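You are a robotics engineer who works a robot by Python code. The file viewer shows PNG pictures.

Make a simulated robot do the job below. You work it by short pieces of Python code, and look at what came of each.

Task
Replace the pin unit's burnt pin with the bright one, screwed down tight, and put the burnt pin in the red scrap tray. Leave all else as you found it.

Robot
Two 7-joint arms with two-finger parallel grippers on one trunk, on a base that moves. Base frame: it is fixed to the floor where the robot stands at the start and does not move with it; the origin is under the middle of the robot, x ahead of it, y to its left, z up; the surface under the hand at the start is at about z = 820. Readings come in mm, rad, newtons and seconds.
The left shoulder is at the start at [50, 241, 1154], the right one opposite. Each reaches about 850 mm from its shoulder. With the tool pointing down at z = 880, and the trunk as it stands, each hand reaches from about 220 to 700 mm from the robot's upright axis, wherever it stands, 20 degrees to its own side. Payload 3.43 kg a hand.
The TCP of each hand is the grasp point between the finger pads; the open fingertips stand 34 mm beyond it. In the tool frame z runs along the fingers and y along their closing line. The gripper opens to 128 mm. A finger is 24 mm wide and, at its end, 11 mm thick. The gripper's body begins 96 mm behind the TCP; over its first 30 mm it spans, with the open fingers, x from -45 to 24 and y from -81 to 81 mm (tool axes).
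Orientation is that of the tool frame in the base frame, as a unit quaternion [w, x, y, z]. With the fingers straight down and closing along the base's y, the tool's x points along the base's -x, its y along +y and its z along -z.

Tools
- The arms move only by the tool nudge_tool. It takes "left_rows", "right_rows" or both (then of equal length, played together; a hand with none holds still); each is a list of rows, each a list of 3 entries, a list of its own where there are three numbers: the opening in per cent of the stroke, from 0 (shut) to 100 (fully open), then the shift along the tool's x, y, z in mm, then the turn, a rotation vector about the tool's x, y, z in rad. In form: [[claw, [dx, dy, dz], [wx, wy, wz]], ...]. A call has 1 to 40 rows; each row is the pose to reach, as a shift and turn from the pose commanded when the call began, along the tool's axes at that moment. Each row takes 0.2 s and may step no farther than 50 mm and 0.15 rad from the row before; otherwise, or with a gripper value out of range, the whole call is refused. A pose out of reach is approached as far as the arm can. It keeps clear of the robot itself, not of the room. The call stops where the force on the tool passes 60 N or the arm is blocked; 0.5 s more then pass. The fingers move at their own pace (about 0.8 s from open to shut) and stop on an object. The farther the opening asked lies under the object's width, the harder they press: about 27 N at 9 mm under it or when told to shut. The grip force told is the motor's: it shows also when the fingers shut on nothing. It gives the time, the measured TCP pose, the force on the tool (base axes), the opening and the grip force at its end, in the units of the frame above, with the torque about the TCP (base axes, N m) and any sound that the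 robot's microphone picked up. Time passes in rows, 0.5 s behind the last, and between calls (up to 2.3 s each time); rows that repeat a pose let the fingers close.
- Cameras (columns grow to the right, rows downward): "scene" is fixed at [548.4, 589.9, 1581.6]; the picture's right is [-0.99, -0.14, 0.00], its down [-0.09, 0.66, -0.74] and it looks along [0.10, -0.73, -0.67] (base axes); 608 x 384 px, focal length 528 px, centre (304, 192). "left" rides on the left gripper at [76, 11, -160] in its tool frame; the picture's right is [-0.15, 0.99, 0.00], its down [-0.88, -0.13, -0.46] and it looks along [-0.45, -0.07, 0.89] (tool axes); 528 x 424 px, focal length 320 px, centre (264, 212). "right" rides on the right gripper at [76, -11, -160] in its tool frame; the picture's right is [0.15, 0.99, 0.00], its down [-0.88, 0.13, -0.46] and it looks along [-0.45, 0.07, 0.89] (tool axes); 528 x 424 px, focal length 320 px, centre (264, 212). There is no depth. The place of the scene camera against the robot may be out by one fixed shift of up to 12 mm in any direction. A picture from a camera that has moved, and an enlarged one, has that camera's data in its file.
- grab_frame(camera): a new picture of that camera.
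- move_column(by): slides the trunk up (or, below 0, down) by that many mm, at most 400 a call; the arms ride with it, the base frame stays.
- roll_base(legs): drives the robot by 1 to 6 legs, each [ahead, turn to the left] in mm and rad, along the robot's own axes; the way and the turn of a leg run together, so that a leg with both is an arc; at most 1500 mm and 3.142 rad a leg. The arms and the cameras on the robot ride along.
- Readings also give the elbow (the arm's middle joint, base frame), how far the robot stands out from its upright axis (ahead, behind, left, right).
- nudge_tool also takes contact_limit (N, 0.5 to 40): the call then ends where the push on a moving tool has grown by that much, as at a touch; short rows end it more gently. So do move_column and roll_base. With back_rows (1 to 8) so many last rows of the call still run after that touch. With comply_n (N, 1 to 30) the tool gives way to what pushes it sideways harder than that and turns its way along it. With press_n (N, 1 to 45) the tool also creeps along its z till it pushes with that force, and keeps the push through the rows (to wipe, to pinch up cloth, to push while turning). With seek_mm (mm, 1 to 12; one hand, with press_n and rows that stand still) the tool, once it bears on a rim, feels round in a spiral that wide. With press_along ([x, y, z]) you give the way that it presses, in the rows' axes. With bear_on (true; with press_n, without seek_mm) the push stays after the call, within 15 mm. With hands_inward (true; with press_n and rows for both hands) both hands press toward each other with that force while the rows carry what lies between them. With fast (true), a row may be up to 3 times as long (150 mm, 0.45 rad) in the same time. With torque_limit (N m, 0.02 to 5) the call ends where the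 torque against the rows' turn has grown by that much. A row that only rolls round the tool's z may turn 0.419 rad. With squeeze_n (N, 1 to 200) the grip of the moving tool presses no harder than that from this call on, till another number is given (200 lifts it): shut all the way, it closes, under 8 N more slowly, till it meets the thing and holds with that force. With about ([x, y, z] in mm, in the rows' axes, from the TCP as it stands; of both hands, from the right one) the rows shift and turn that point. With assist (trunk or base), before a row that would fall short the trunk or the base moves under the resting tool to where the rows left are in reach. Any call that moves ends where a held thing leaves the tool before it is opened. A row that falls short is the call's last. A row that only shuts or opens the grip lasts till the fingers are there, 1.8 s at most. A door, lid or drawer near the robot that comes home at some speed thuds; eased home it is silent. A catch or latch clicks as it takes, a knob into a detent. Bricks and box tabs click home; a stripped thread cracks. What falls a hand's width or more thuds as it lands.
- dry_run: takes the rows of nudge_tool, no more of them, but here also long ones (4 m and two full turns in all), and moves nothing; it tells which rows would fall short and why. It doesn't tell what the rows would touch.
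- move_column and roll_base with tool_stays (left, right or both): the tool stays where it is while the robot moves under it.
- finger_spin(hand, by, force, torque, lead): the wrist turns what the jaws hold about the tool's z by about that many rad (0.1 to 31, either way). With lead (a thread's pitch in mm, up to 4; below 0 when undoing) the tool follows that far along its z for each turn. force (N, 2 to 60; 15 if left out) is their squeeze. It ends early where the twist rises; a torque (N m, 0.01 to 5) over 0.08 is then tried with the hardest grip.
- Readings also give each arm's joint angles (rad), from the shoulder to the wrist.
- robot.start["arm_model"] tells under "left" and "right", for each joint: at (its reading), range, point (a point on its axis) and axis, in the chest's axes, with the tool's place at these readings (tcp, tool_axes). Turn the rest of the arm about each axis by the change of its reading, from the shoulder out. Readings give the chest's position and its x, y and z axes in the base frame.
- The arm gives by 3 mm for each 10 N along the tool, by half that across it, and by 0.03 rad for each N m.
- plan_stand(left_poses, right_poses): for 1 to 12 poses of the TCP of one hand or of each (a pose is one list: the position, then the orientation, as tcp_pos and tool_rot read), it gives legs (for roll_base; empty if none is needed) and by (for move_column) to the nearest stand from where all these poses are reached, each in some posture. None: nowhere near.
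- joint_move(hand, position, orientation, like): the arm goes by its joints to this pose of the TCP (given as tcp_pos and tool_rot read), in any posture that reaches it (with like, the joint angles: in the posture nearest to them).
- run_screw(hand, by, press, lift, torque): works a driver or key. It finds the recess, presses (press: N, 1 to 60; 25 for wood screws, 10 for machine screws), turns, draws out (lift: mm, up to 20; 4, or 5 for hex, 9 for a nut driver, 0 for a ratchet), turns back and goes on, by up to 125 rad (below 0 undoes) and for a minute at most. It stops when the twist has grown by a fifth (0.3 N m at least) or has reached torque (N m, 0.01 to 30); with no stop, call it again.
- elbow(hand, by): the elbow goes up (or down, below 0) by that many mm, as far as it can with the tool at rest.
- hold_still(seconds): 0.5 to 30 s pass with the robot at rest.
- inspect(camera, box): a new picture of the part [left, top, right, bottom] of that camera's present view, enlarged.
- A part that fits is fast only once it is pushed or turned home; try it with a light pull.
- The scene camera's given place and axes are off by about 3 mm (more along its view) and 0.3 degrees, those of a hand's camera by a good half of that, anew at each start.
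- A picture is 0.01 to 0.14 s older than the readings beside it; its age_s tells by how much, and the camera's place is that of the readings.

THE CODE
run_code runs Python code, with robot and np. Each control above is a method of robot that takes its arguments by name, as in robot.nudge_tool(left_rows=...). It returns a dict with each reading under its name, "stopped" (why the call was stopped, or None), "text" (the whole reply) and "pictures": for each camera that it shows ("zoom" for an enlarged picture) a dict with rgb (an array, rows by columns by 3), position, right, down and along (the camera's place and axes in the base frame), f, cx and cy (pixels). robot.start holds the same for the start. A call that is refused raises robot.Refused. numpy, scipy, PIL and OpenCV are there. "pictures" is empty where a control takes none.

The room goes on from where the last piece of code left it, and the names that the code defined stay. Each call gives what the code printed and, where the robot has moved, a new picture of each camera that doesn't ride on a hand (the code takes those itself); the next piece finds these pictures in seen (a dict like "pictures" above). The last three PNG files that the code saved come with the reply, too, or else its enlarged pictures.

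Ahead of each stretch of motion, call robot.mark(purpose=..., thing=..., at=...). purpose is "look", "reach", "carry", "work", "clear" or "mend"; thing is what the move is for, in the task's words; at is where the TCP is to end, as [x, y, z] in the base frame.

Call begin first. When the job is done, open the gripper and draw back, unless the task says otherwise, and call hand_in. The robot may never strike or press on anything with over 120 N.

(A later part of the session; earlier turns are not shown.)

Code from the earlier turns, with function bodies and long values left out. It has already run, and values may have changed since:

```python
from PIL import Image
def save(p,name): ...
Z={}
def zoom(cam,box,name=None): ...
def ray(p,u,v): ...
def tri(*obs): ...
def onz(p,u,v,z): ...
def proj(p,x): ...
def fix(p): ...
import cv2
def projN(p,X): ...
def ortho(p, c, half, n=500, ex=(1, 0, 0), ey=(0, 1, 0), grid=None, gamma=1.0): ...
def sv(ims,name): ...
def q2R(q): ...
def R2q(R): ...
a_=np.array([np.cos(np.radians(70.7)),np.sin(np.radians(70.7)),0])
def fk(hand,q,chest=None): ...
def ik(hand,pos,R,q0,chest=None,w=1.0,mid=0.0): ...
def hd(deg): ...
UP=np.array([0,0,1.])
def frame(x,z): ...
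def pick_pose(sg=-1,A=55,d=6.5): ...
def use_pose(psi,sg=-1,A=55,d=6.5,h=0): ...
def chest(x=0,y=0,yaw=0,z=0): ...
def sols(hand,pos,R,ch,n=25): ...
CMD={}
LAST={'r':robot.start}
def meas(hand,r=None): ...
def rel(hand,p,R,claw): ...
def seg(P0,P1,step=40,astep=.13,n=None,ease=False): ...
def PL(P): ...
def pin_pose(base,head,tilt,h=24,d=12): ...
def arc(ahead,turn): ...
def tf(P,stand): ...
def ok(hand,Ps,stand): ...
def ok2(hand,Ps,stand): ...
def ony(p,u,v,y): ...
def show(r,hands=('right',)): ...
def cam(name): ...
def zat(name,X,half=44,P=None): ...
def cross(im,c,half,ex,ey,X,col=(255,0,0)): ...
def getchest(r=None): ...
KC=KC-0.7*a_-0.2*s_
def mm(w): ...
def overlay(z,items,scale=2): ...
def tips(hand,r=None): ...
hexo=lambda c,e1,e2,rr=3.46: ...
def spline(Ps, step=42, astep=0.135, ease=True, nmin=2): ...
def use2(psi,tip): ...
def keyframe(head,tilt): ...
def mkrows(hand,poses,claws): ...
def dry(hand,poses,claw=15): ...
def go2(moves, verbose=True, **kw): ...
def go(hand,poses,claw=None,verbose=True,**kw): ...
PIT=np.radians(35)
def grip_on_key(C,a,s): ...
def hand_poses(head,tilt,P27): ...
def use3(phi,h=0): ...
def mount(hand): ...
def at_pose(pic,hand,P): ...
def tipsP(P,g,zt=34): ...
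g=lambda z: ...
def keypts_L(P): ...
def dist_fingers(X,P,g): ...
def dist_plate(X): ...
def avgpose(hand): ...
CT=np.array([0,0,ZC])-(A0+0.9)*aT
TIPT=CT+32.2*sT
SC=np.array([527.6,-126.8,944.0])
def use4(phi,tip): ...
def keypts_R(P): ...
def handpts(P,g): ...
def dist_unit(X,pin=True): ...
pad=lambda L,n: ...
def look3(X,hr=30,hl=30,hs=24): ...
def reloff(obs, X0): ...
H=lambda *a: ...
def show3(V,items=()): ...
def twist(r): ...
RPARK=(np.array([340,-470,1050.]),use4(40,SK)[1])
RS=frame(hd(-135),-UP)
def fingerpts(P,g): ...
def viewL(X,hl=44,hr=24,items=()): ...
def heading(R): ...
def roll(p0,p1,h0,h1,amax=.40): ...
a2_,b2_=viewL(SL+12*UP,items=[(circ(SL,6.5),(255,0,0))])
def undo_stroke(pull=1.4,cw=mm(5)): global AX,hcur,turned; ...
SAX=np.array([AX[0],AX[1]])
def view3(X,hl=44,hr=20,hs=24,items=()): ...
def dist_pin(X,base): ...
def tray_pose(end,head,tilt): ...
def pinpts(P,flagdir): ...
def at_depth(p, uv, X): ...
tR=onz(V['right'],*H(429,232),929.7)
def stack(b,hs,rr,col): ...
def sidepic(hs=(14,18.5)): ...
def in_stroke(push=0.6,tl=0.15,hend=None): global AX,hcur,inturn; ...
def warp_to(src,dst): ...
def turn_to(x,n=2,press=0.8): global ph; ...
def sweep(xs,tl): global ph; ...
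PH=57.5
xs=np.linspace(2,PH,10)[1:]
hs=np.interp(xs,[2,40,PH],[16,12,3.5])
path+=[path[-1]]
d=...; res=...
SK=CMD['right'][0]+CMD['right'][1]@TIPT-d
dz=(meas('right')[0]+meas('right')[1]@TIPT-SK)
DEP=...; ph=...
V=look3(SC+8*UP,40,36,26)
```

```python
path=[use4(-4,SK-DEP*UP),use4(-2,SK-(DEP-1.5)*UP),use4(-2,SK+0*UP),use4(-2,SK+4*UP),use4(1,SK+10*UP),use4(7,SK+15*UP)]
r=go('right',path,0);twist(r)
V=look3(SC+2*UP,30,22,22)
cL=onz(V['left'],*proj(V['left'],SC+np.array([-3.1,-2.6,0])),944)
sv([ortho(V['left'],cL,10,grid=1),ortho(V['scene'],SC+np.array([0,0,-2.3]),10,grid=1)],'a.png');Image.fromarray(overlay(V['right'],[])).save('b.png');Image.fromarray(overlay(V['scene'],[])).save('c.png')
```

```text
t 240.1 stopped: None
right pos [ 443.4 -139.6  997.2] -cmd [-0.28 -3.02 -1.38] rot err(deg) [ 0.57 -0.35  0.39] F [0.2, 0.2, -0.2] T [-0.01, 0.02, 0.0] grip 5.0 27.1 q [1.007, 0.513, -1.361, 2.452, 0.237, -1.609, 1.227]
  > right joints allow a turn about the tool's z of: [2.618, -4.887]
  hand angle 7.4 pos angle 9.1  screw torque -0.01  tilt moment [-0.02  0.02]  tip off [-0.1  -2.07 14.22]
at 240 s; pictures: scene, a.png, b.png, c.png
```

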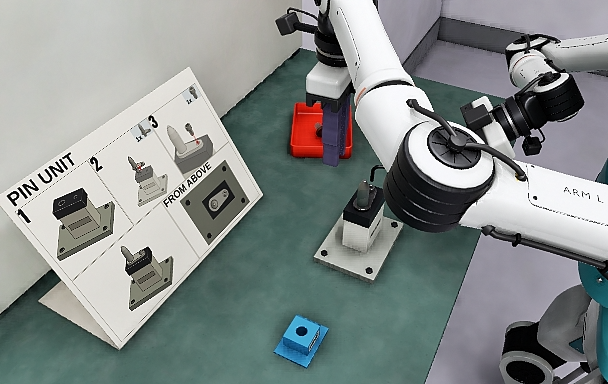

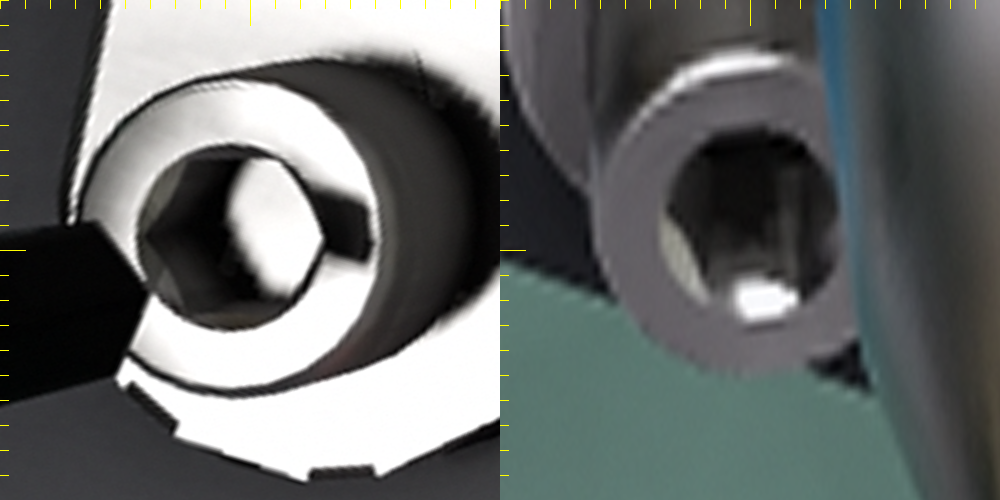

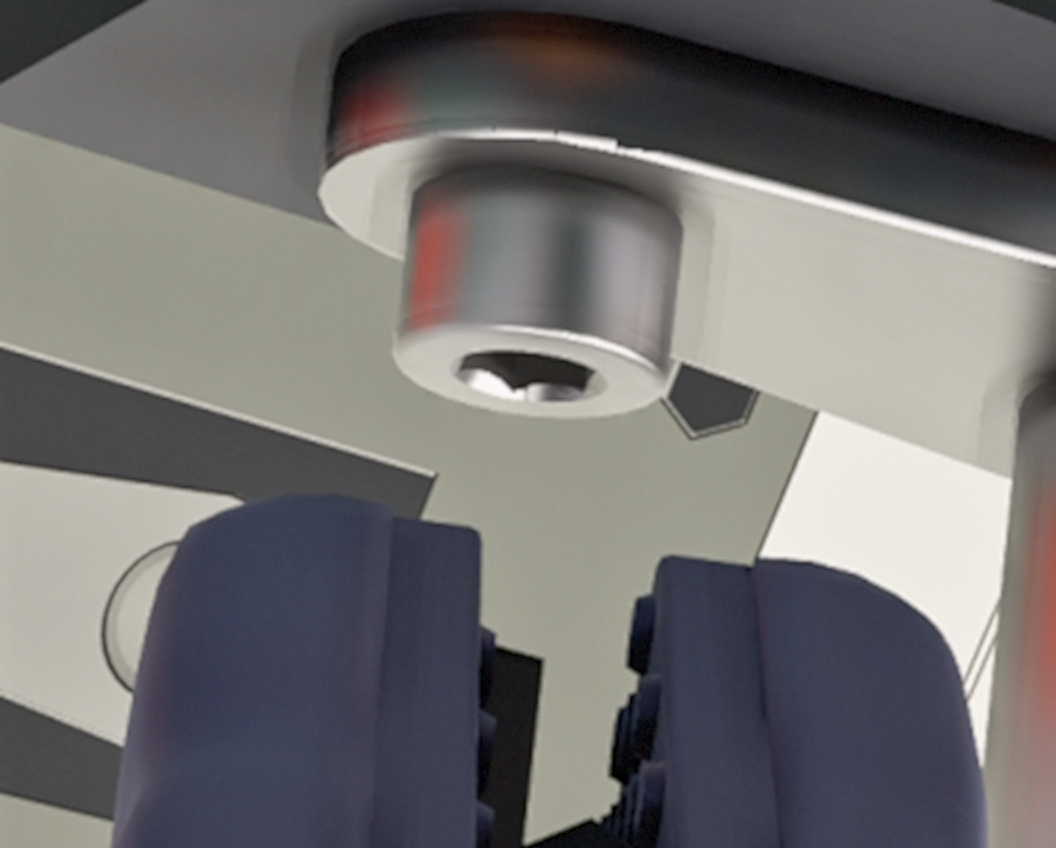

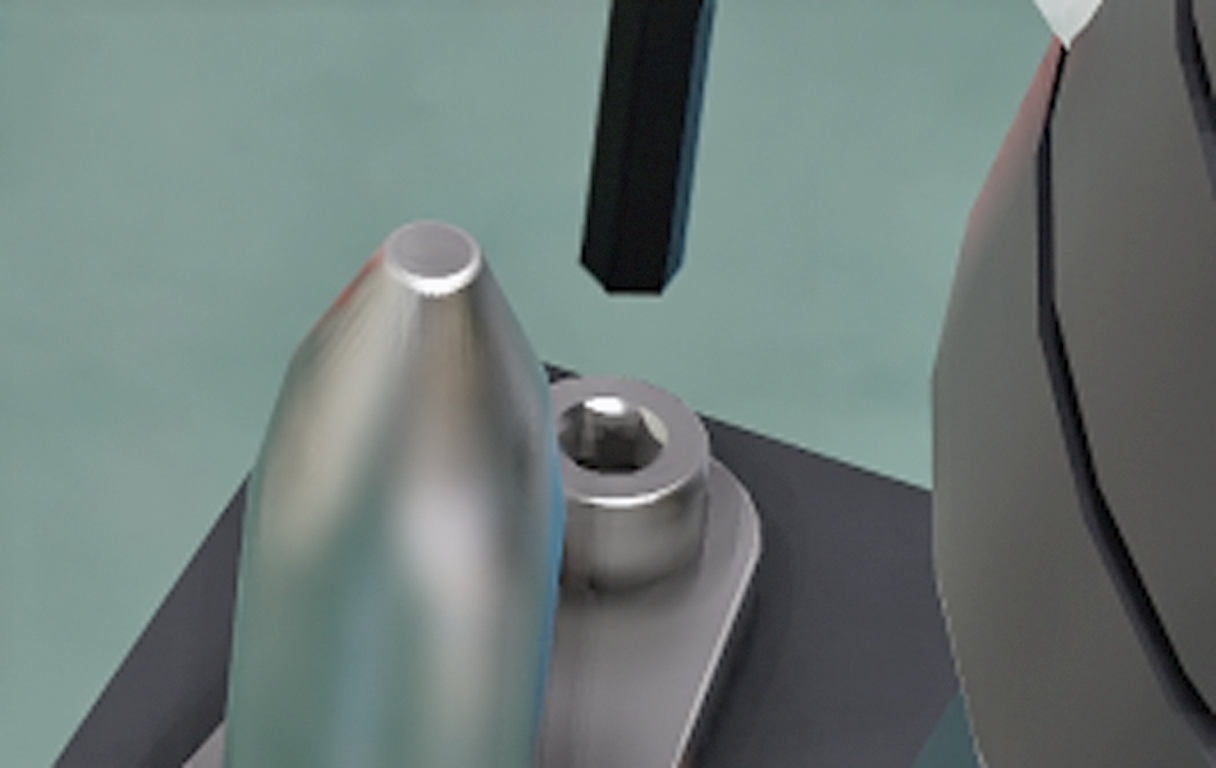

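```python
zs=dict(Z['sg2r'])
def crop(p,ref,box,sc=4):
    q=warp_to(p,ref);im=(255*(q['rgb']/255.)**.7).astype('u1')[box[1]:box[3],box[0]:box[2]]
    return cv2.resize(im,None,fx=sc,fy=sc,interpolation=cv2.INTER_CUBIC)
box=(190,85,330,265)
ims=[crop(p,zs,box) for p in (Z['sg2r'],Z['sg3r'],b2_)]
for im in ims:
    for y in range(0,im.shape[0],50): cv2.line(im,(0,y),(12,y),(255,255,0),1)
sv(ims,'a.png')
print('px per mm up',4*(proj(zs,tR+14.6*UP)-proj(zs,tR+13.6*UP)))
c=lambda p:onz(p,*proj(p,np.r_[SAX,947]+np.array([1.4,-0.9,0])),947)
sv([ortho(Z['sg2'],np.r_[SAX,943.2]+RS@np.array([0,1.9,0]),9,400,grid=1),ortho(Z['sg3'],c(Z['sg3']),9,400,grid=1),ortho(a2_,c(a2_),9,400,grid=1)],'b.png')
```

```text
px per mm up [-2.16 24.19]
at 240 s; pictures: a.png, b.png
```

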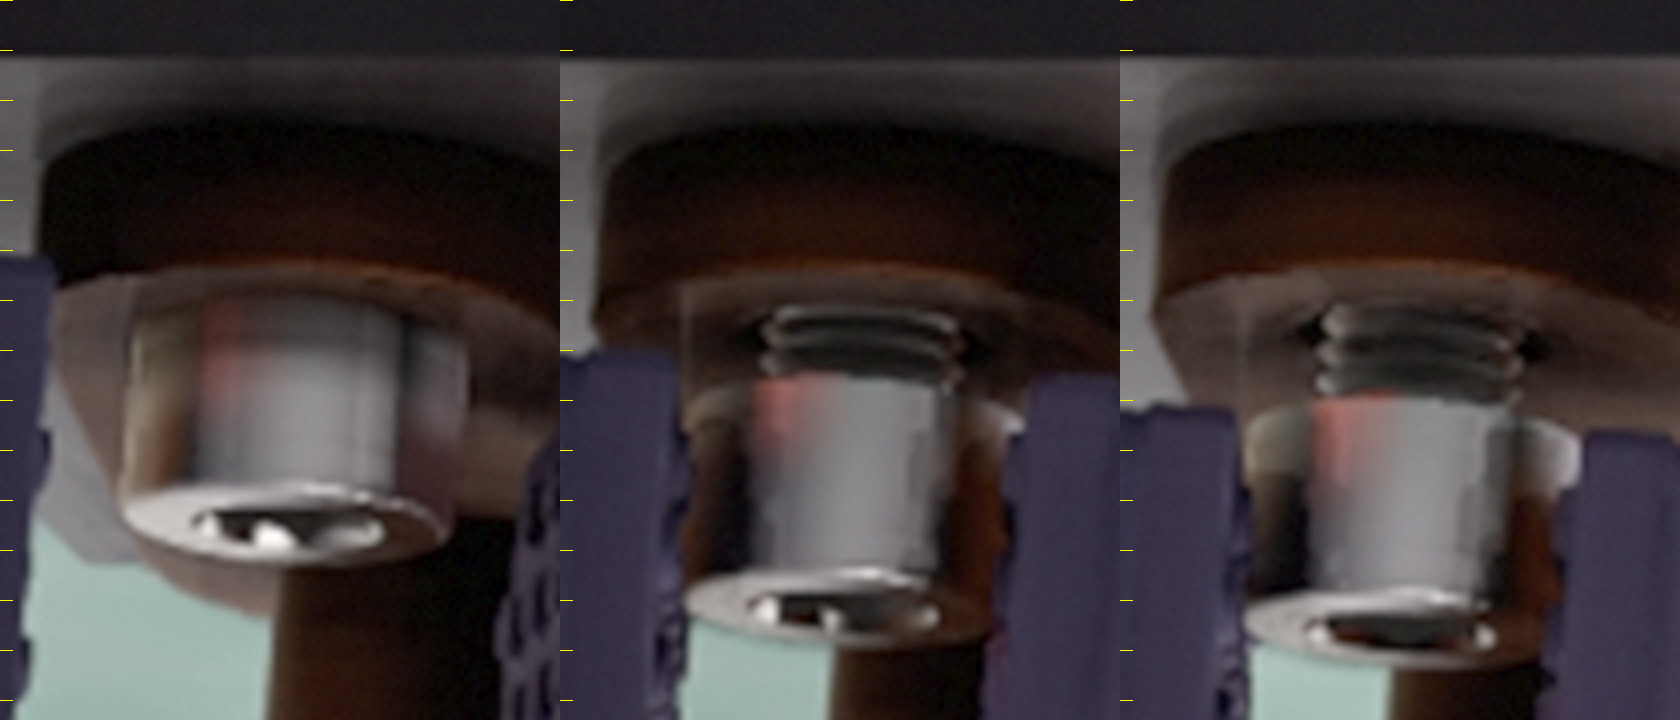

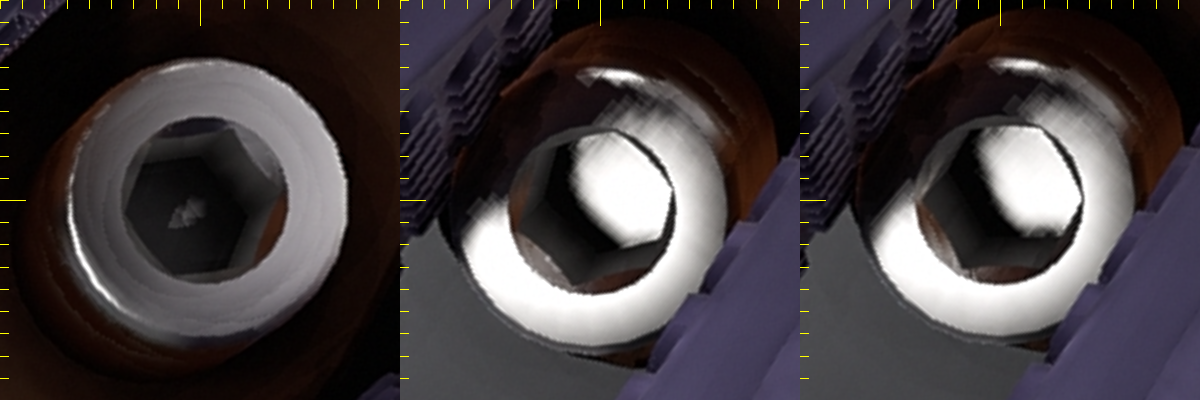

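```python
PH=59.5
xs=np.linspace(7,PH,9)[1:];hs=np.interp(xs,[7,42,PH],[15,12,3.0])
path=[use4(x,SK+h*UP) for x,h in zip(xs,hs)];path+=[path[-1]]
r=go('right',path,0)
V=look3(SC+3*UP,30,22,22);show3(V)
```

```text
t 242.0 stopped: None
right pos [ 485.6 -197.8  986. ] -cmd [ 2.46 -1.03 -0.58] rot err(deg) [ 0.4  -0.2  -0.04] F [0.3, -0.8, -0.6] T [0.03, -0.02, 0.0] grip 5.0 27.0 q [1.25, 0.958, -1.415, 1.941, 1.854, -0.654, -0.613]
  > right joints allow a turn about the tool's z of: [4.363, -2.443]
at 242 s; pictures: scene, a.png, b.png, c.png
```

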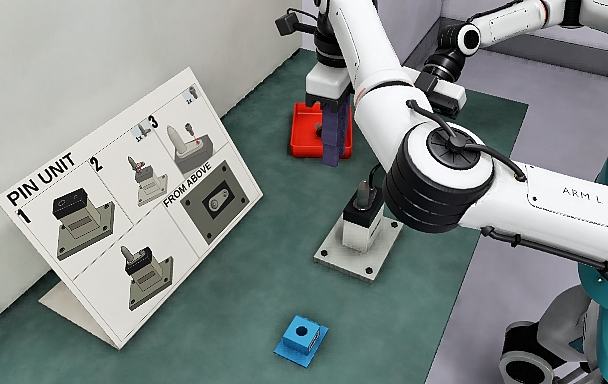

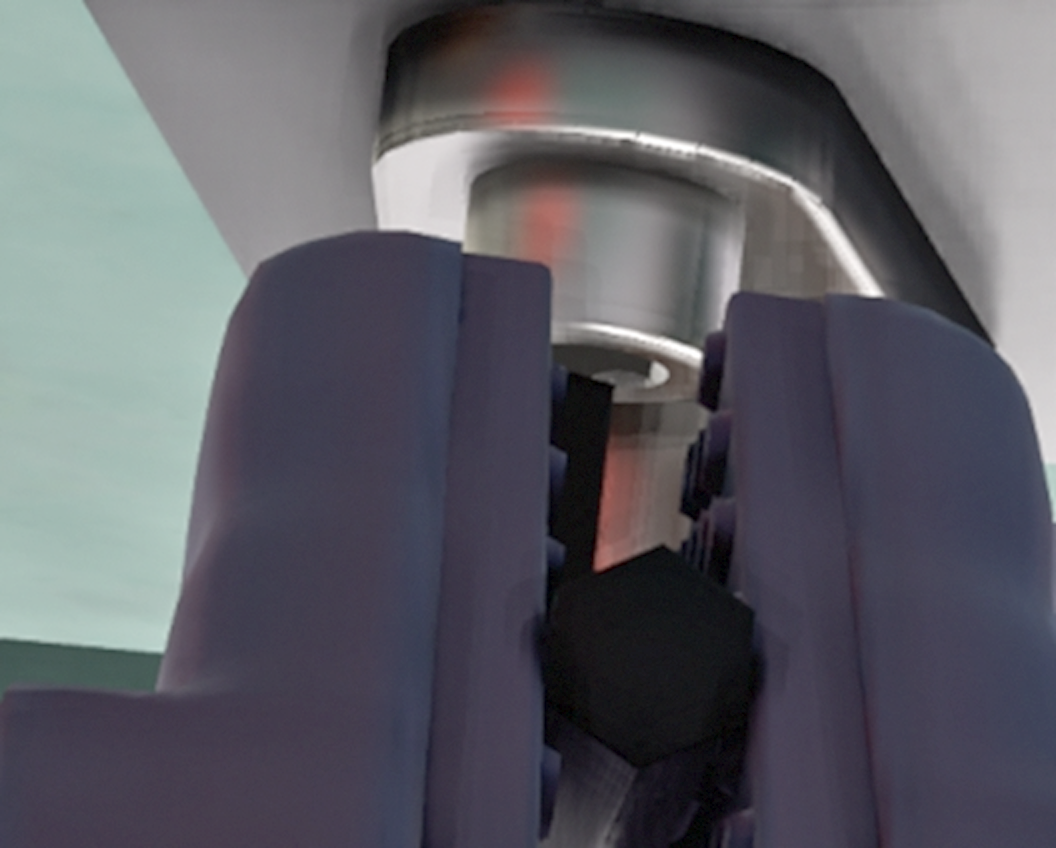

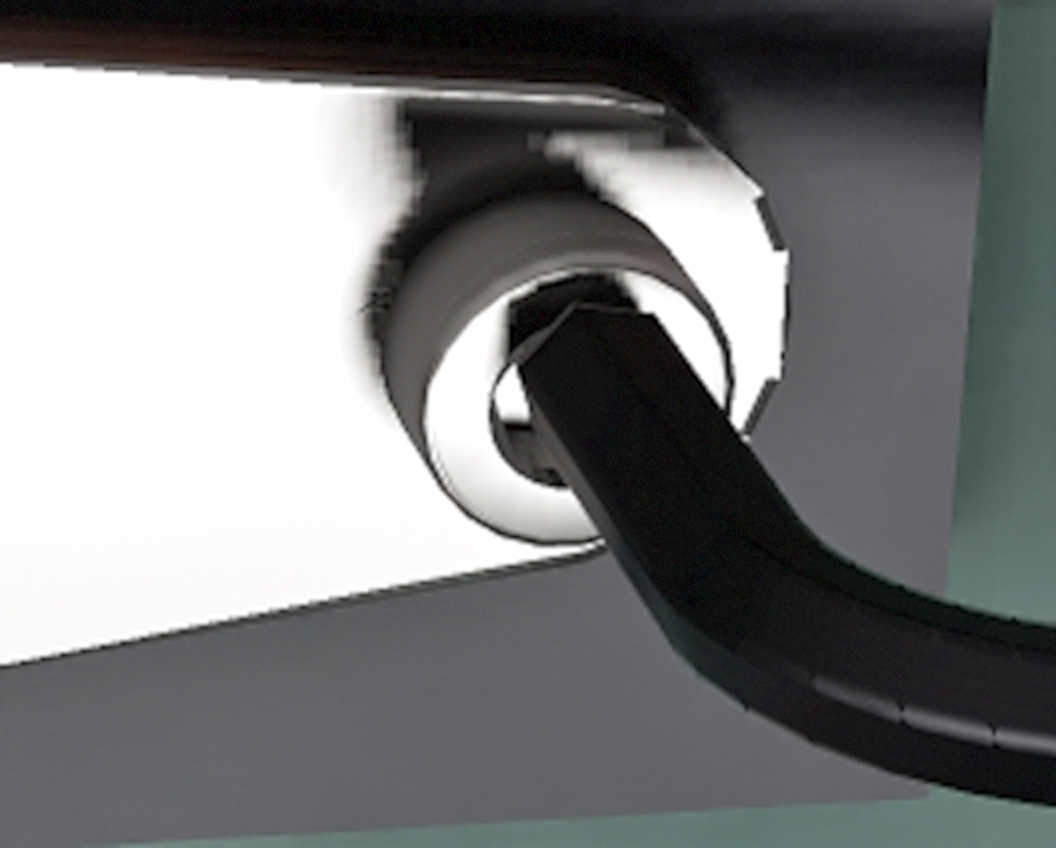

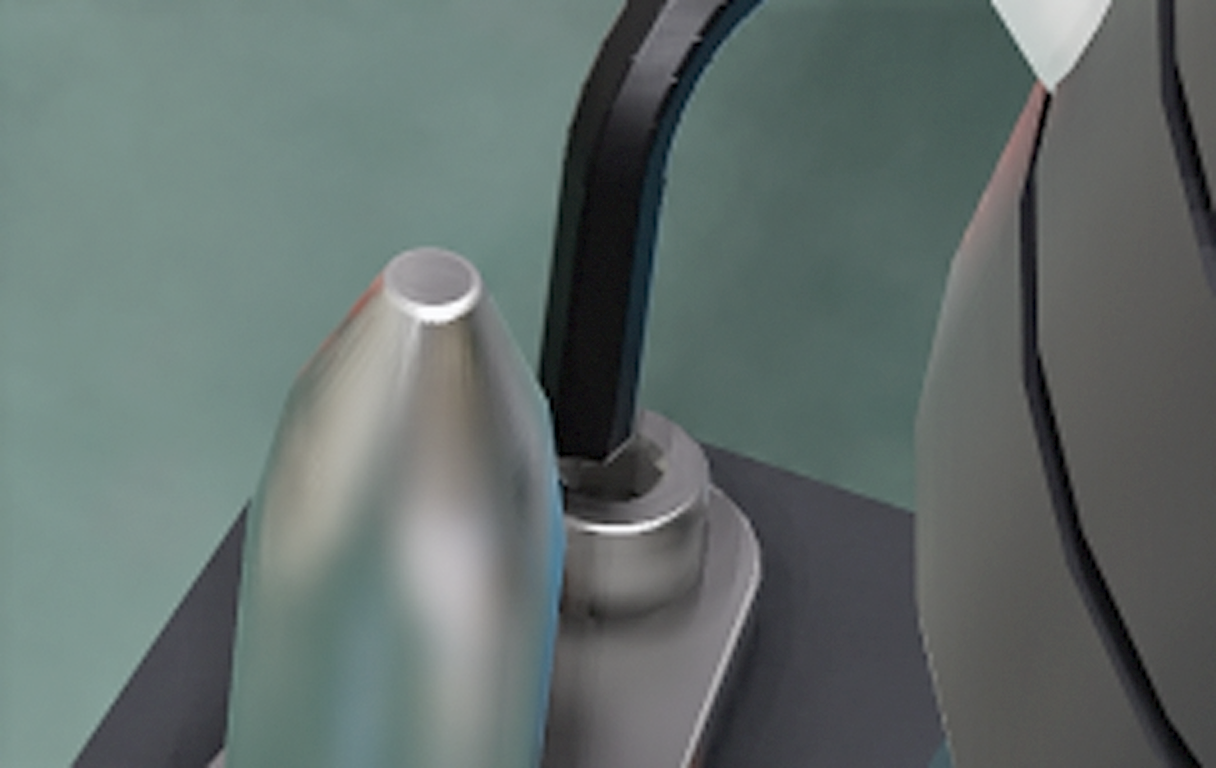

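```python
d,res=reloff([(V['right'],H(589.6,360),H(549,388),1),(V['left'],H(578.5,404),H(598,379),1),(V['scene'],H(615,466),H(584,426.5),.7)],SC);print(d,res)
SK=CMD['right'][0]+CMD['right'][1]@TIPT-d;print(SK,LAST['r']['robot x, y, heading'],LAST['r']['chest position'])
r=go('right',[use4(PH,SK+h*UP) for h in (d[2],d[2]-.5,0,-1,-2,-3,-4,-5,-6,-6.5)],0,contact_limit=3)
dz=(meas('right')[0]+meas('right')[1]@TIPT-SK);print('tip depth',dz)
V=look3(SC+8*UP,40,36,26);sv([g(V['right']),g(V['left'])],'a.png');save({'rgb':g(V['scene'])},'b.png')
```

```text
[ 1.66 -0.94  1.81] [-0.2   0.18  0.04 -0.15  0.4   0.33]
[ 522.78 -125.72  944.54] [54.7, -10.7, -0.289] [55.3, -8.5, 1192.5]
t 243.5 stopped: stopped in row 5 (right hand): the force on the tool changed by as much as was asked; the commanded pose now lies on the row's line, as far along as the tool got
right pos [ 482.1 -197.2  983.4] -cmd [ 0.62 -1.37  5.13] rot err(deg) [ 0.71 -0.03  0.36] F [0.0, 0.3, 0.7] T [0.03, 0.0, -0.05] grip 5.0 27.2 q [1.241, 0.958, -1.412, 1.943, 1.861, -0.658, -0.62]
  > right joints allow a turn about the tool's z of: [4.363, -2.443]
  > stopped in row 5 (right hand): the force on the tool changed by as much as was asked; the commanded pose now lies on the row's line, as far along as the tool got
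tip depth [ 0.2  -0.62 -0.47]
at 244 s; pictures: scene, a.png, b.png
```

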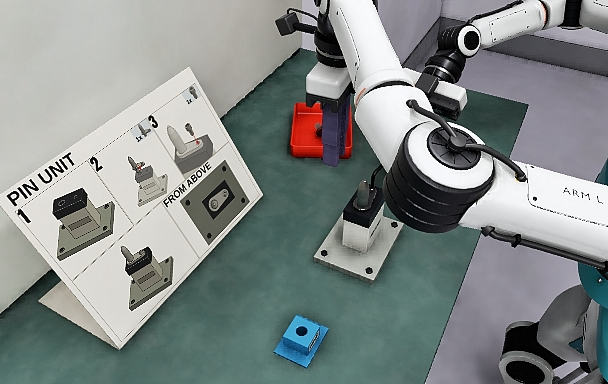

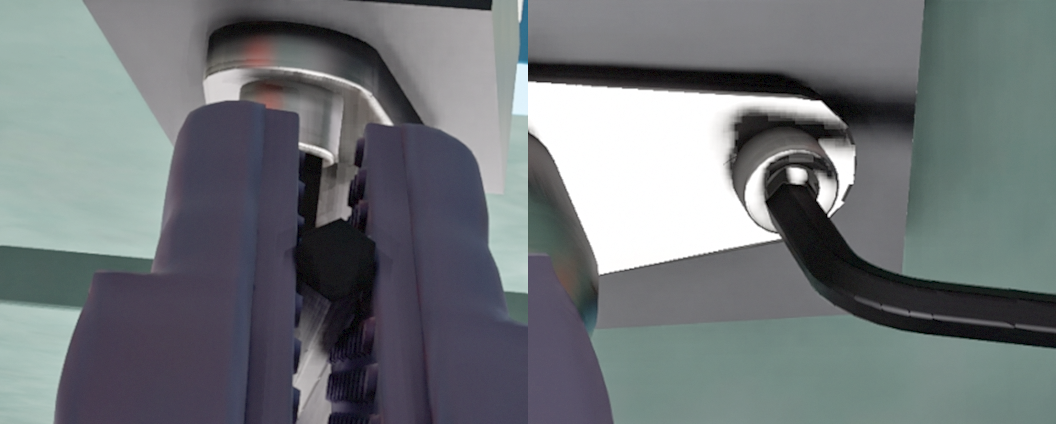

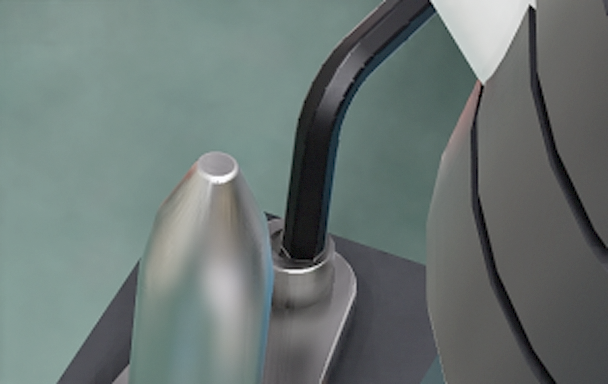

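```python
CMD['right']=use4(PH,SK-0.5*UP)
V=look3(SC+3*UP,30,22,22);show3(V)
```

```text
at 244 s; pictures: a.png, b.png, c.png
```

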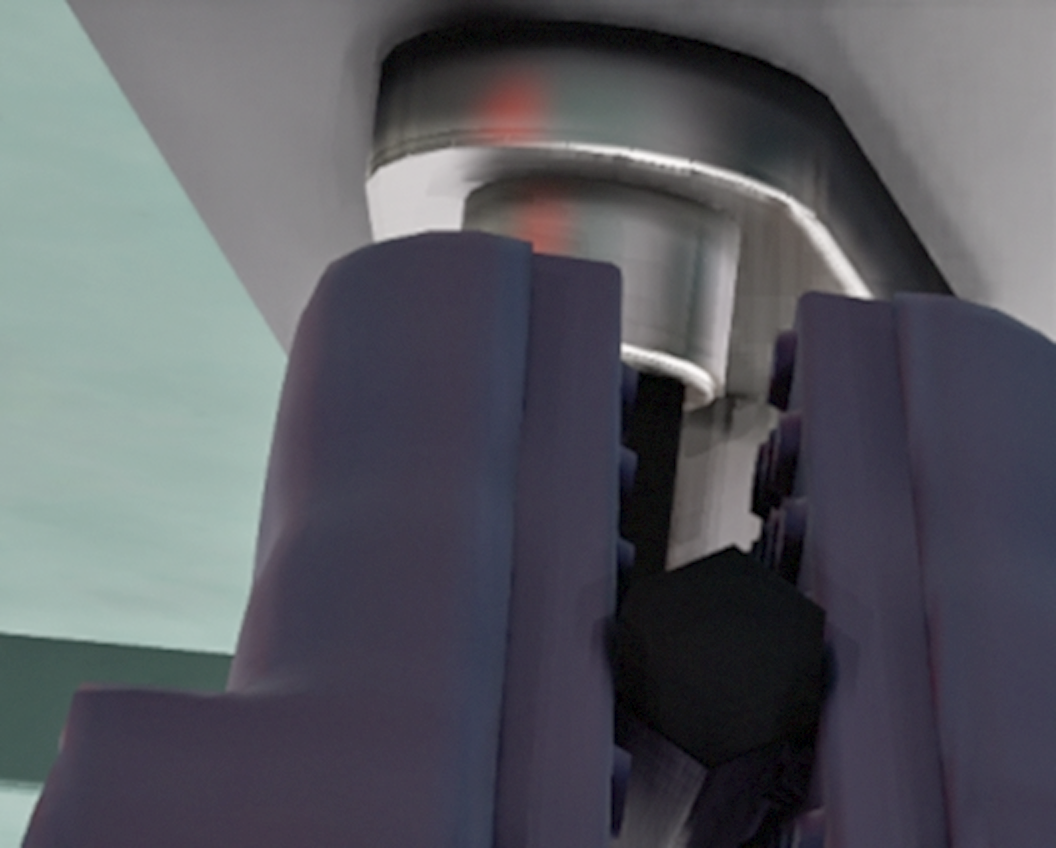

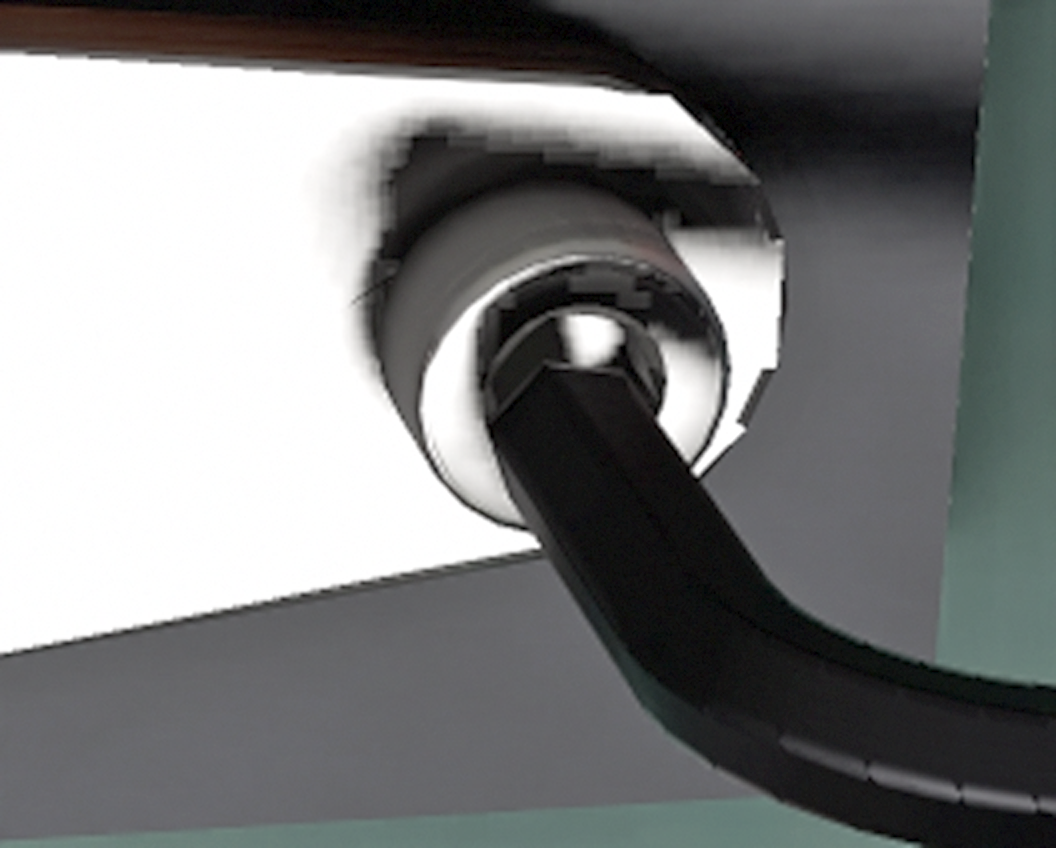

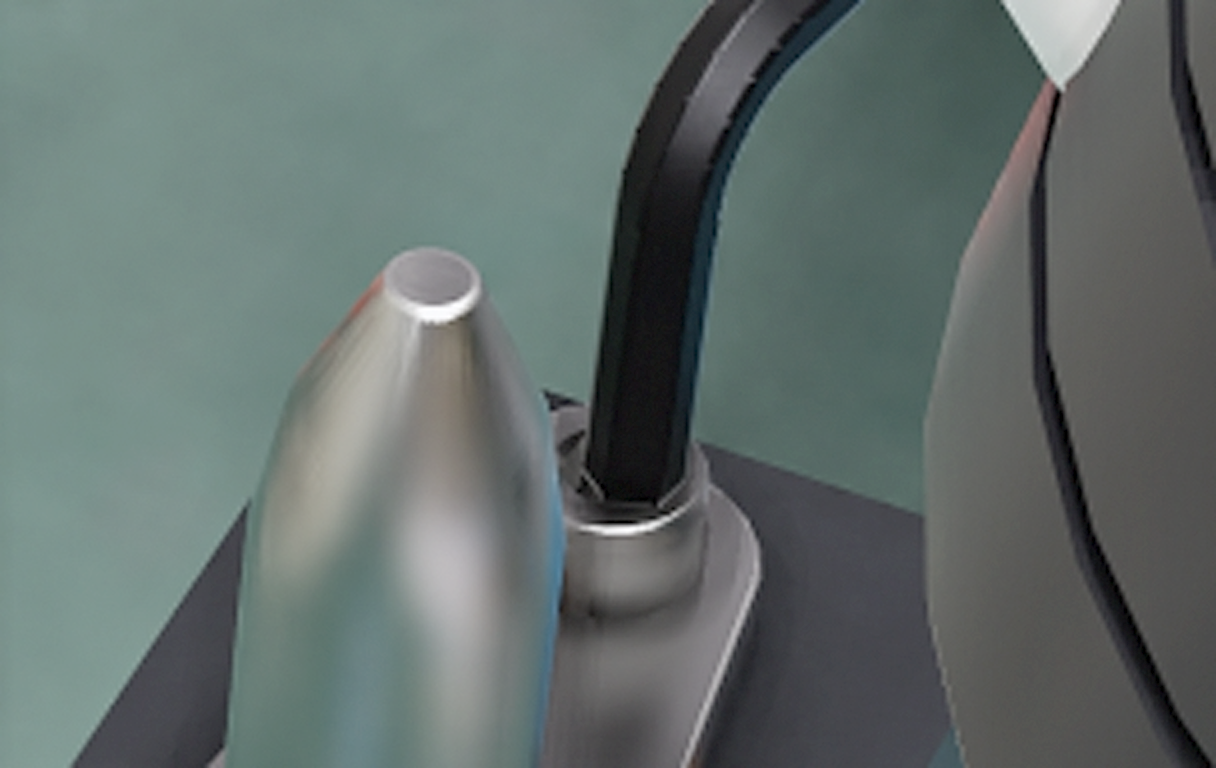

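```python
d,res=reloff([(V['right'],H(584,377),H(618,383),1),(V['left'],H(575,392),H(570,437),1),(V['scene'],H(615,466),H(635,470),.7)],SC);print(d,res)
SK=CMD['right'][0]+CMD['right'][1]@TIPT-d;print(SK)
pz=CMD['right'][0]+CMD['right'][1]@TIPT
r=go('right',[use4(PH,pz+np.array([0,0,1.0])-d*[.5,.5,0])]+[use4(PH,SK+h*UP) for h in (1.2,1.0,0,-1,-2,-3,-4,-5,-6,-6.5)],0,contact_limit=3)
dz=(meas('right')[0]+meas('right')[1]@TIPT-SK);print('tip depth',dz)
V=look3(SC+8*UP,40,36,26);sv([g(V['right']),g(V['left'])],'a.png');save({'rgb':g(V['scene'])},'b.png')
```

```text
[-1.54  0.7   0.23] [ 0.05  0.12  0.03 -0.19  0.15  0.12]
[ 524.32 -126.42  943.81]
t 246.4 stopped: stopped in row 11 (right hand): the force on the tool changed by as much as was asked; the commanded pose now lies on the row's line, as far along as the tool got
right pos [ 483.1 -197.9  979.1] -cmd [ 0.08 -1.37  1.56] rot err(deg) [ 0.29 -0.21  0.21] F [0.6, 0.7, 0.0] T [0.08, -0.04, -0.02] grip 5.0 27.2 q [1.234, 0.953, -1.414, 1.936, 1.848, -0.656, -0.623]
  > right joints allow a turn about the tool's z of: [4.363, -2.443]
  > stopped in row 11 (right hand): the force on the tool changed by as much as was asked; the commanded pose now lies on the row's line, as far along as the tool got
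tip depth [-0.03 -1.02 -4.44]
at 246 s; pictures: scene, a.png, b.png
```

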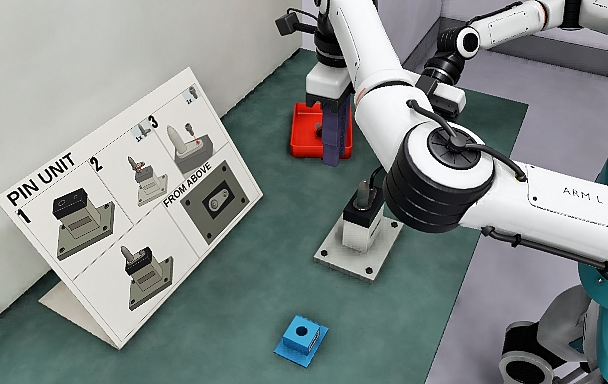

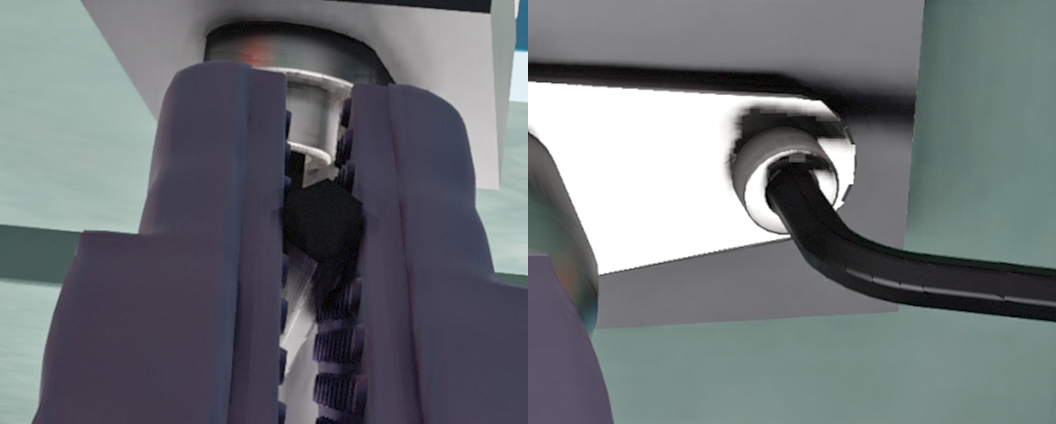

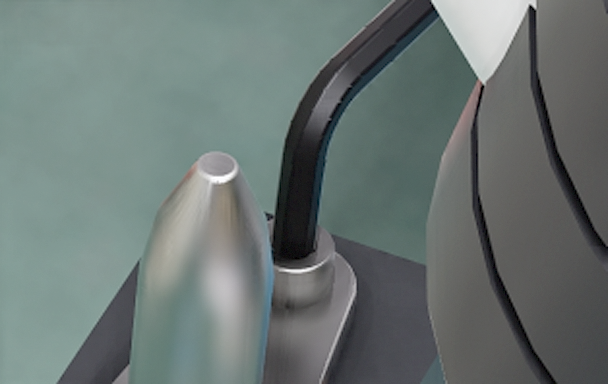

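```python
DEP=5.2;CMD['right']=use4(PH,SK-DEP*UP);ph=PH
Mprev=0
for x in (38,16,-4):
    M,r=sweep(list(np.linspace(ph,x,8)[1:])+[x,x,x],0.8)
    if r['stopped'] or M>1.05 or M<Mprev-0.2 or 'heard' in r['text']: break
    Mprev=M
V=look3(SC+8*UP,40,36,26);sv([g(V['right']),g(V['left'])],'a.png');save({'rgb':g(V['scene'])},'b.png')
```

```text
t 248.8 stopped: None
right pos [ 461.6 -179.6  980.7] -cmd [ 1.4  -3.09  2.66] rot err(deg) [-0.04 -0.37  0.78] F [2.2, -2.2, 3.7] T [-0.17, 0.13, 0.31] grip 5.1 27.6 q [1.182, 0.979, -1.442, 2.276, 0.853, -0.663, 0.522]
  > right joints allow a turn about the tool's z of: [3.491, -5.061]
  hand angle 38.8 pos angle 40.3  screw torque 0.56  tilt moment [-0.28  0.45]  tip off [ 0.97 -2.25 -2.96]
t 250.9 stopped: None
right pos [ 447.4 -151.2  980.1] -cmd [ 1.3  -2.35  2.06] rot err(deg) [ 0.26 -0.53  0.83] F [3.4, -2.4, 2.0] T [-0.02, -0.1, 0.65] grip 5.1 27.2 q [0.998, 0.71, -1.374, 2.443, 0.302, -1.281, 1.101]
  > right joints allow a turn about the tool's z of: [2.967, -5.411]
  hand angle 16.8 pos angle 17.9  screw torque 0.92  tilt moment [0.02 0.19]  tip off [ 1.33 -1.04 -3.12]
t 253.4 stopped: None
right pos [ 445.6 -135.6  979.7] -cmd [  2.45 -14.86   1.66] rot err(deg) [-0.26 -0.33  0.51] F [-0.9, -26.6, 2.9] T [-0.11, -0.11, 0.94] grip 13.2 27.3 q [0.955, 0.346, -1.428, 2.365, 0.075, -1.836, 1.328]
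  > right joints allow a turn about the tool's z of: [2.269, -4.363]
  hand angle -3.5 pos angle 6.7  screw torque 3.03  tilt moment [0.88 0.08]  tip off [  2.73 -14.32  -3.86]
at 253 s; pictures: scene, a.png, b.png
```

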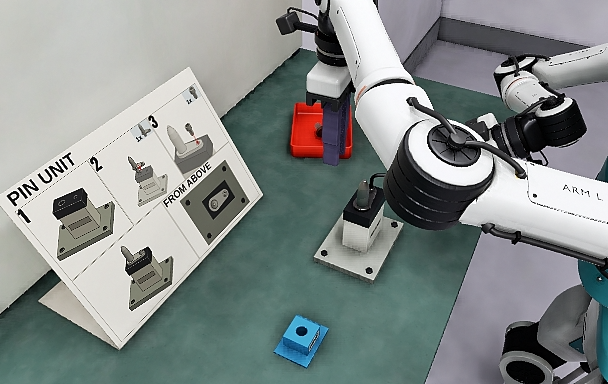

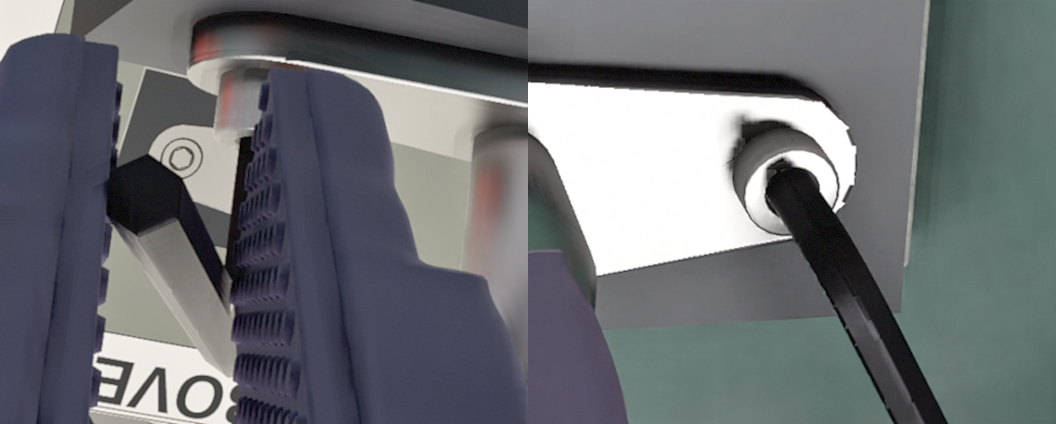

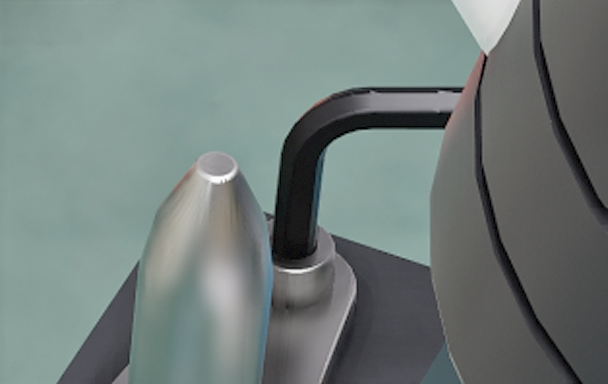

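```python
robot.mark(purpose='clear',thing='hex key out of the screw',at=[float(x) for x in use4(14,SK+16*UP)[0]])
r=go('right',[use4(a,SK-(DEP+.3)*UP) for a in (-1,2,5,8,10.5,12.5,13.5,13.5,13.5)],0);twist(r);ph=13.5
V=look3(SC+8*UP,40,36,26);sv([g(V['right']),g(V['left'])],'a.png');save({'rgb':g(V['scene'])},'b.png')
```

```text
t 255.3 stopped: None
right pos [ 444.6 -147.3  978.1] -cmd [-0.6  -1.89 -0.44] rot err(deg) [ 0.53 -0.29  0.23] F [1.0, 0.3, 0.3] T [-0.01, 0.0, 0.02] grip 5.0 26.9 q [0.99, 0.649, -1.382, 2.447, 0.257, -1.382, 1.155]
  > right joints allow a turn about the tool's z of: [2.793, -5.585]
  hand angle 13.7 pos angle 14.7  screw torque 0.02  tilt moment [-0.03  0.06]  tip off [-0.48 -1.2  -5.37]
at 255 s; pictures: scene, a.png, b.png
```

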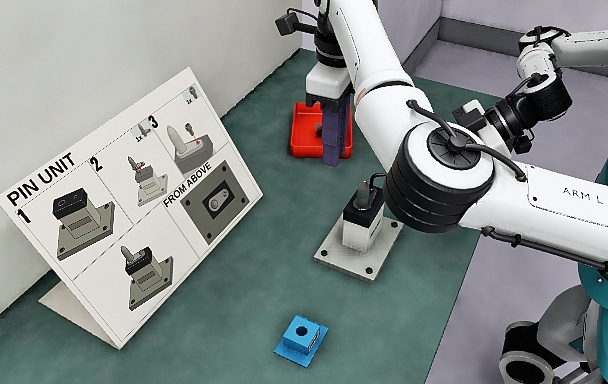

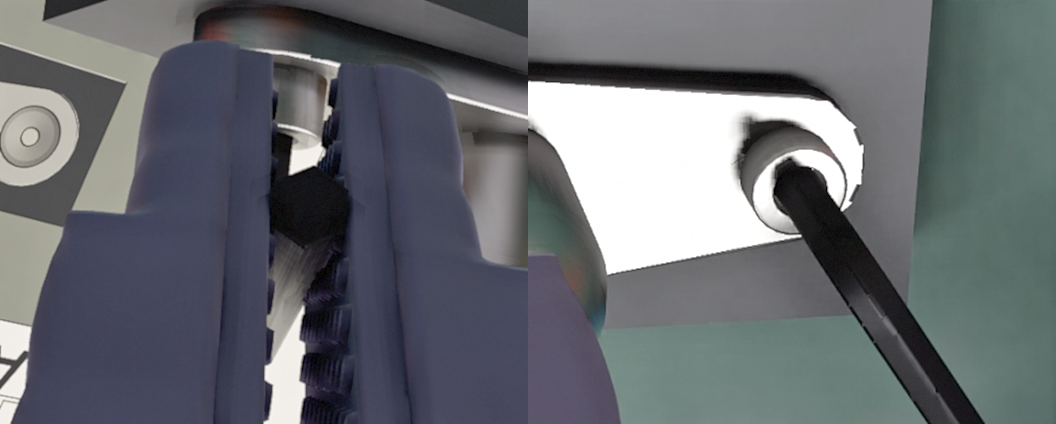

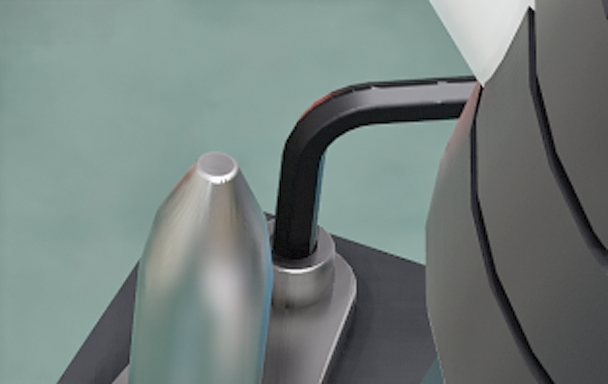

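```python
AL=29;DL=8.5
def back_poses(head,tilt,PA):
    t=np.radians(tilt);a=-hd(head)*np.cos(t)+UP*np.sin(t);s=hd(head+90);nu=np.cross(s,a);C=PA-AL*a
    Rr_=frame(s*np.cos(PIT)+a*np.sin(PIT),-a*np.cos(PIT)+s*np.sin(PIT))
    return (PA+(34-DL)*nu,frame(-a,-nu)),(C-Rr_@CT,Rr_)
KREST=np.array([KC[0],KC[1],836.6])+6*a_
LREST=(KREST+AL*a_+(34-DL)*UP,frame(-a_,-UP))
ch=getchest();qL=np.array(LAST['r']['left_joint angles']);qR=np.array(LAST['r']['right_joint angles'])
Lb,Rb=back_poses(20,25,np.array([455,40,900.]))
q=qL
for P in [Lb]+seg(Lb,(LREST[0]+60*UP,LREST[1]),n=4)+[LREST]:
    q,e=ik('left',*P,q,ch,w=.3,mid=.3);print('L',P[0],q,round(e,1),fk('left',q,ch)[2][3])
q=qR
for P in seg(use4(13.5,SK+20*UP),Rb,n=4):
    q,e=ik('right',*P,q,ch,w=.3,mid=.3);print('R',P[0],q,round(e,1),fk('right',q,ch)[2][3])
print(dry('right',[use4(13.5,SK+20*UP)]+seg(use4(13.5,SK+20*UP),Rb,n=4),0))
print(robot.plan_stand(left_poses=[PL(LREST),PL((LREST[0]+40*UP,LREST[1]))])['text'])
print(robot.plan_stand(left_poses=[PL(LREST)],right_poses=[PL((np.array([250,-560,1050.]),RPARK[1]))])['text'])
```

```text
L [465.13  43.69 923.11] [ 1.47  0.84 -1.62  1.79 -1.22  1.47  1.55] 0.0 [ 445.63  354.49 1169.87]
L [440.18 -27.05 922.86] [ 1.52  0.56 -1.66  1.74 -1.27  1.48  1.21] 0.0 [ 475.59  273.15 1176.21]
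L [415.24 -97.79 922.61] [ 1.57  0.29 -1.7   1.66 -1.33  1.48  0.84] 0.0 [ 481.91  187.14 1188.84]
L [ 390.29 -168.52  922.35] [ 1.61  0.03 -1.72  1.55 -1.4   1.46  0.43] 0.0 [ 466.32  109.81 1200.17]
L [ 365.35 -239.26  922.1 ] [ 1.62 -0.18 -1.73  1.42 -1.5   1.42 -0.02] 0.0 [ 438.11   49.04 1202.72]
L [ 365.35 -239.26  862.1 ] [ 1.48 -0.2  -1.79  1.37 -1.62  1.36 -0.03] 0.0 [ 434.85   46.23 1161.85]
R [ 437.19 -105.    983.57] [ 0.95  0.58 -1.25  2.41  0.48 -1.32  1.37] 0.0 [ 200.14 -465.28 1039.94]
R [429.17 -64.6  963.09] [ 0.78  0.55 -1.17  2.34  0.56 -1.14  1.54] 0.0 [ 180.19 -450.99 1004.23]
R [421.16 -24.19 942.61] [ 0.59  0.51 -1.11  2.24  0.61 -0.92  1.65] 0.0 [ 148.61 -428.83  964.29]
R [413.15  16.22 922.13] [ 0.39  0.44 -1.06  2.12  0.7  -0.67  1.71] 0.0 [ 111.58 -397.18  928.95]
every row is in reach
legs: [[0.0, -1.571], [75.0, 0.0], [0.0, 1.571]]
by: -100.0
legs: [[0.0, -1.571], [75.0, 0.0], [0.0, 1.571]]
by: -100.0
at 255 s; pictures: scene
```

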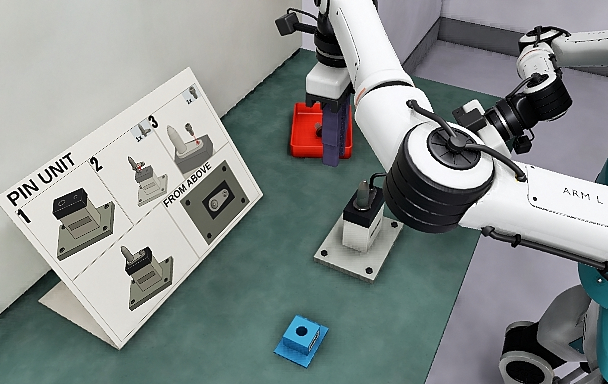

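```python
import inspect as _i
S=cam('scene');save(S,'c.png')
L_=cam('left');R_=cam('right')
sv([g(L_),g(R_)],'a.png')
print(AL,DL,DEP,SK,KC if 'KC' in globals() else None)
Lb,Rb=back_poses(20,25,np.array([455,40,900.]))
print(Lb,Rb)
print(LAST['r']['text'])
```

```text
29 8.5 5.2 [ 524.32 -126.42  943.81] [ 353.78 -272.29  833.3 ]
(array([465.13,  43.69, 923.11]), array([[ 0.85,  0.34, -0.4 ],
       [ 0.31, -0.94, -0.14],
       [-0.42, -0.  , -0.91]])) (array([413.15,  16.22, 922.13]), array([[-0.77,  0.4 ,  0.5 ],
       [ 0.59,  0.14,  0.79],
       [ 0.24,  0.91, -0.35]]))
time_s: 255.3
left_tcp_pos: [591.3, -66.8, 1084.3]
left_tool_rot: [-0.002, 0.991, -0.13, 0.001]
left_wrist_force: [0.4, -0.1, 1.0]
left_mean force: [-0.38, -0.41, 0.26]
left_wrist_torque: [0.01, 0.01, -0.01]
left_grip_width: 19.6
left_gripper_force: 0.0
left_joint angles: [1.772, 0.335, -1.468, 1.255, -1.443, 1.791, 0.976]
left_elbow: [474.1, 203.9, 1253.3]
right_tcp_pos: [444.6, -147.3, 978.1]
right_tool_rot: [0.461, -0.104, 0.879, 0.059]
right_wrist_force: [1.0, 0.3, 0.3]
right_mean force: [0.51, 0.74, -0.32]
right_wrist_torque: [-0.01, 0.0, 0.02]
right_grip_width: 5.0
right_gripper_force: 26.9
right_joint angles: [0.99, 0.649, -1.382, 2.447, 0.257, -1.382, 1.155]
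right_elbow: [193.7, -481.5, 1053.4]
right joints allow a turn about the tool's z of: [2.793, -5.585]
trunk travel left (down, up): [-364.0, 37.0]
robot x, y, heading: [54.7, -10.7, -0.289]
stands out: [631.0, 280.0, 390.0, 475.0]
chest position: [54.5, -7.4, 1192.3]
chest axes: [[0.9573, -0.2891, 0.0], [0.2891, 0.9573, -0.0001], [0.0001, 0.0001, 1.0]]
at 255 s; pictures: c.png, a.png
```

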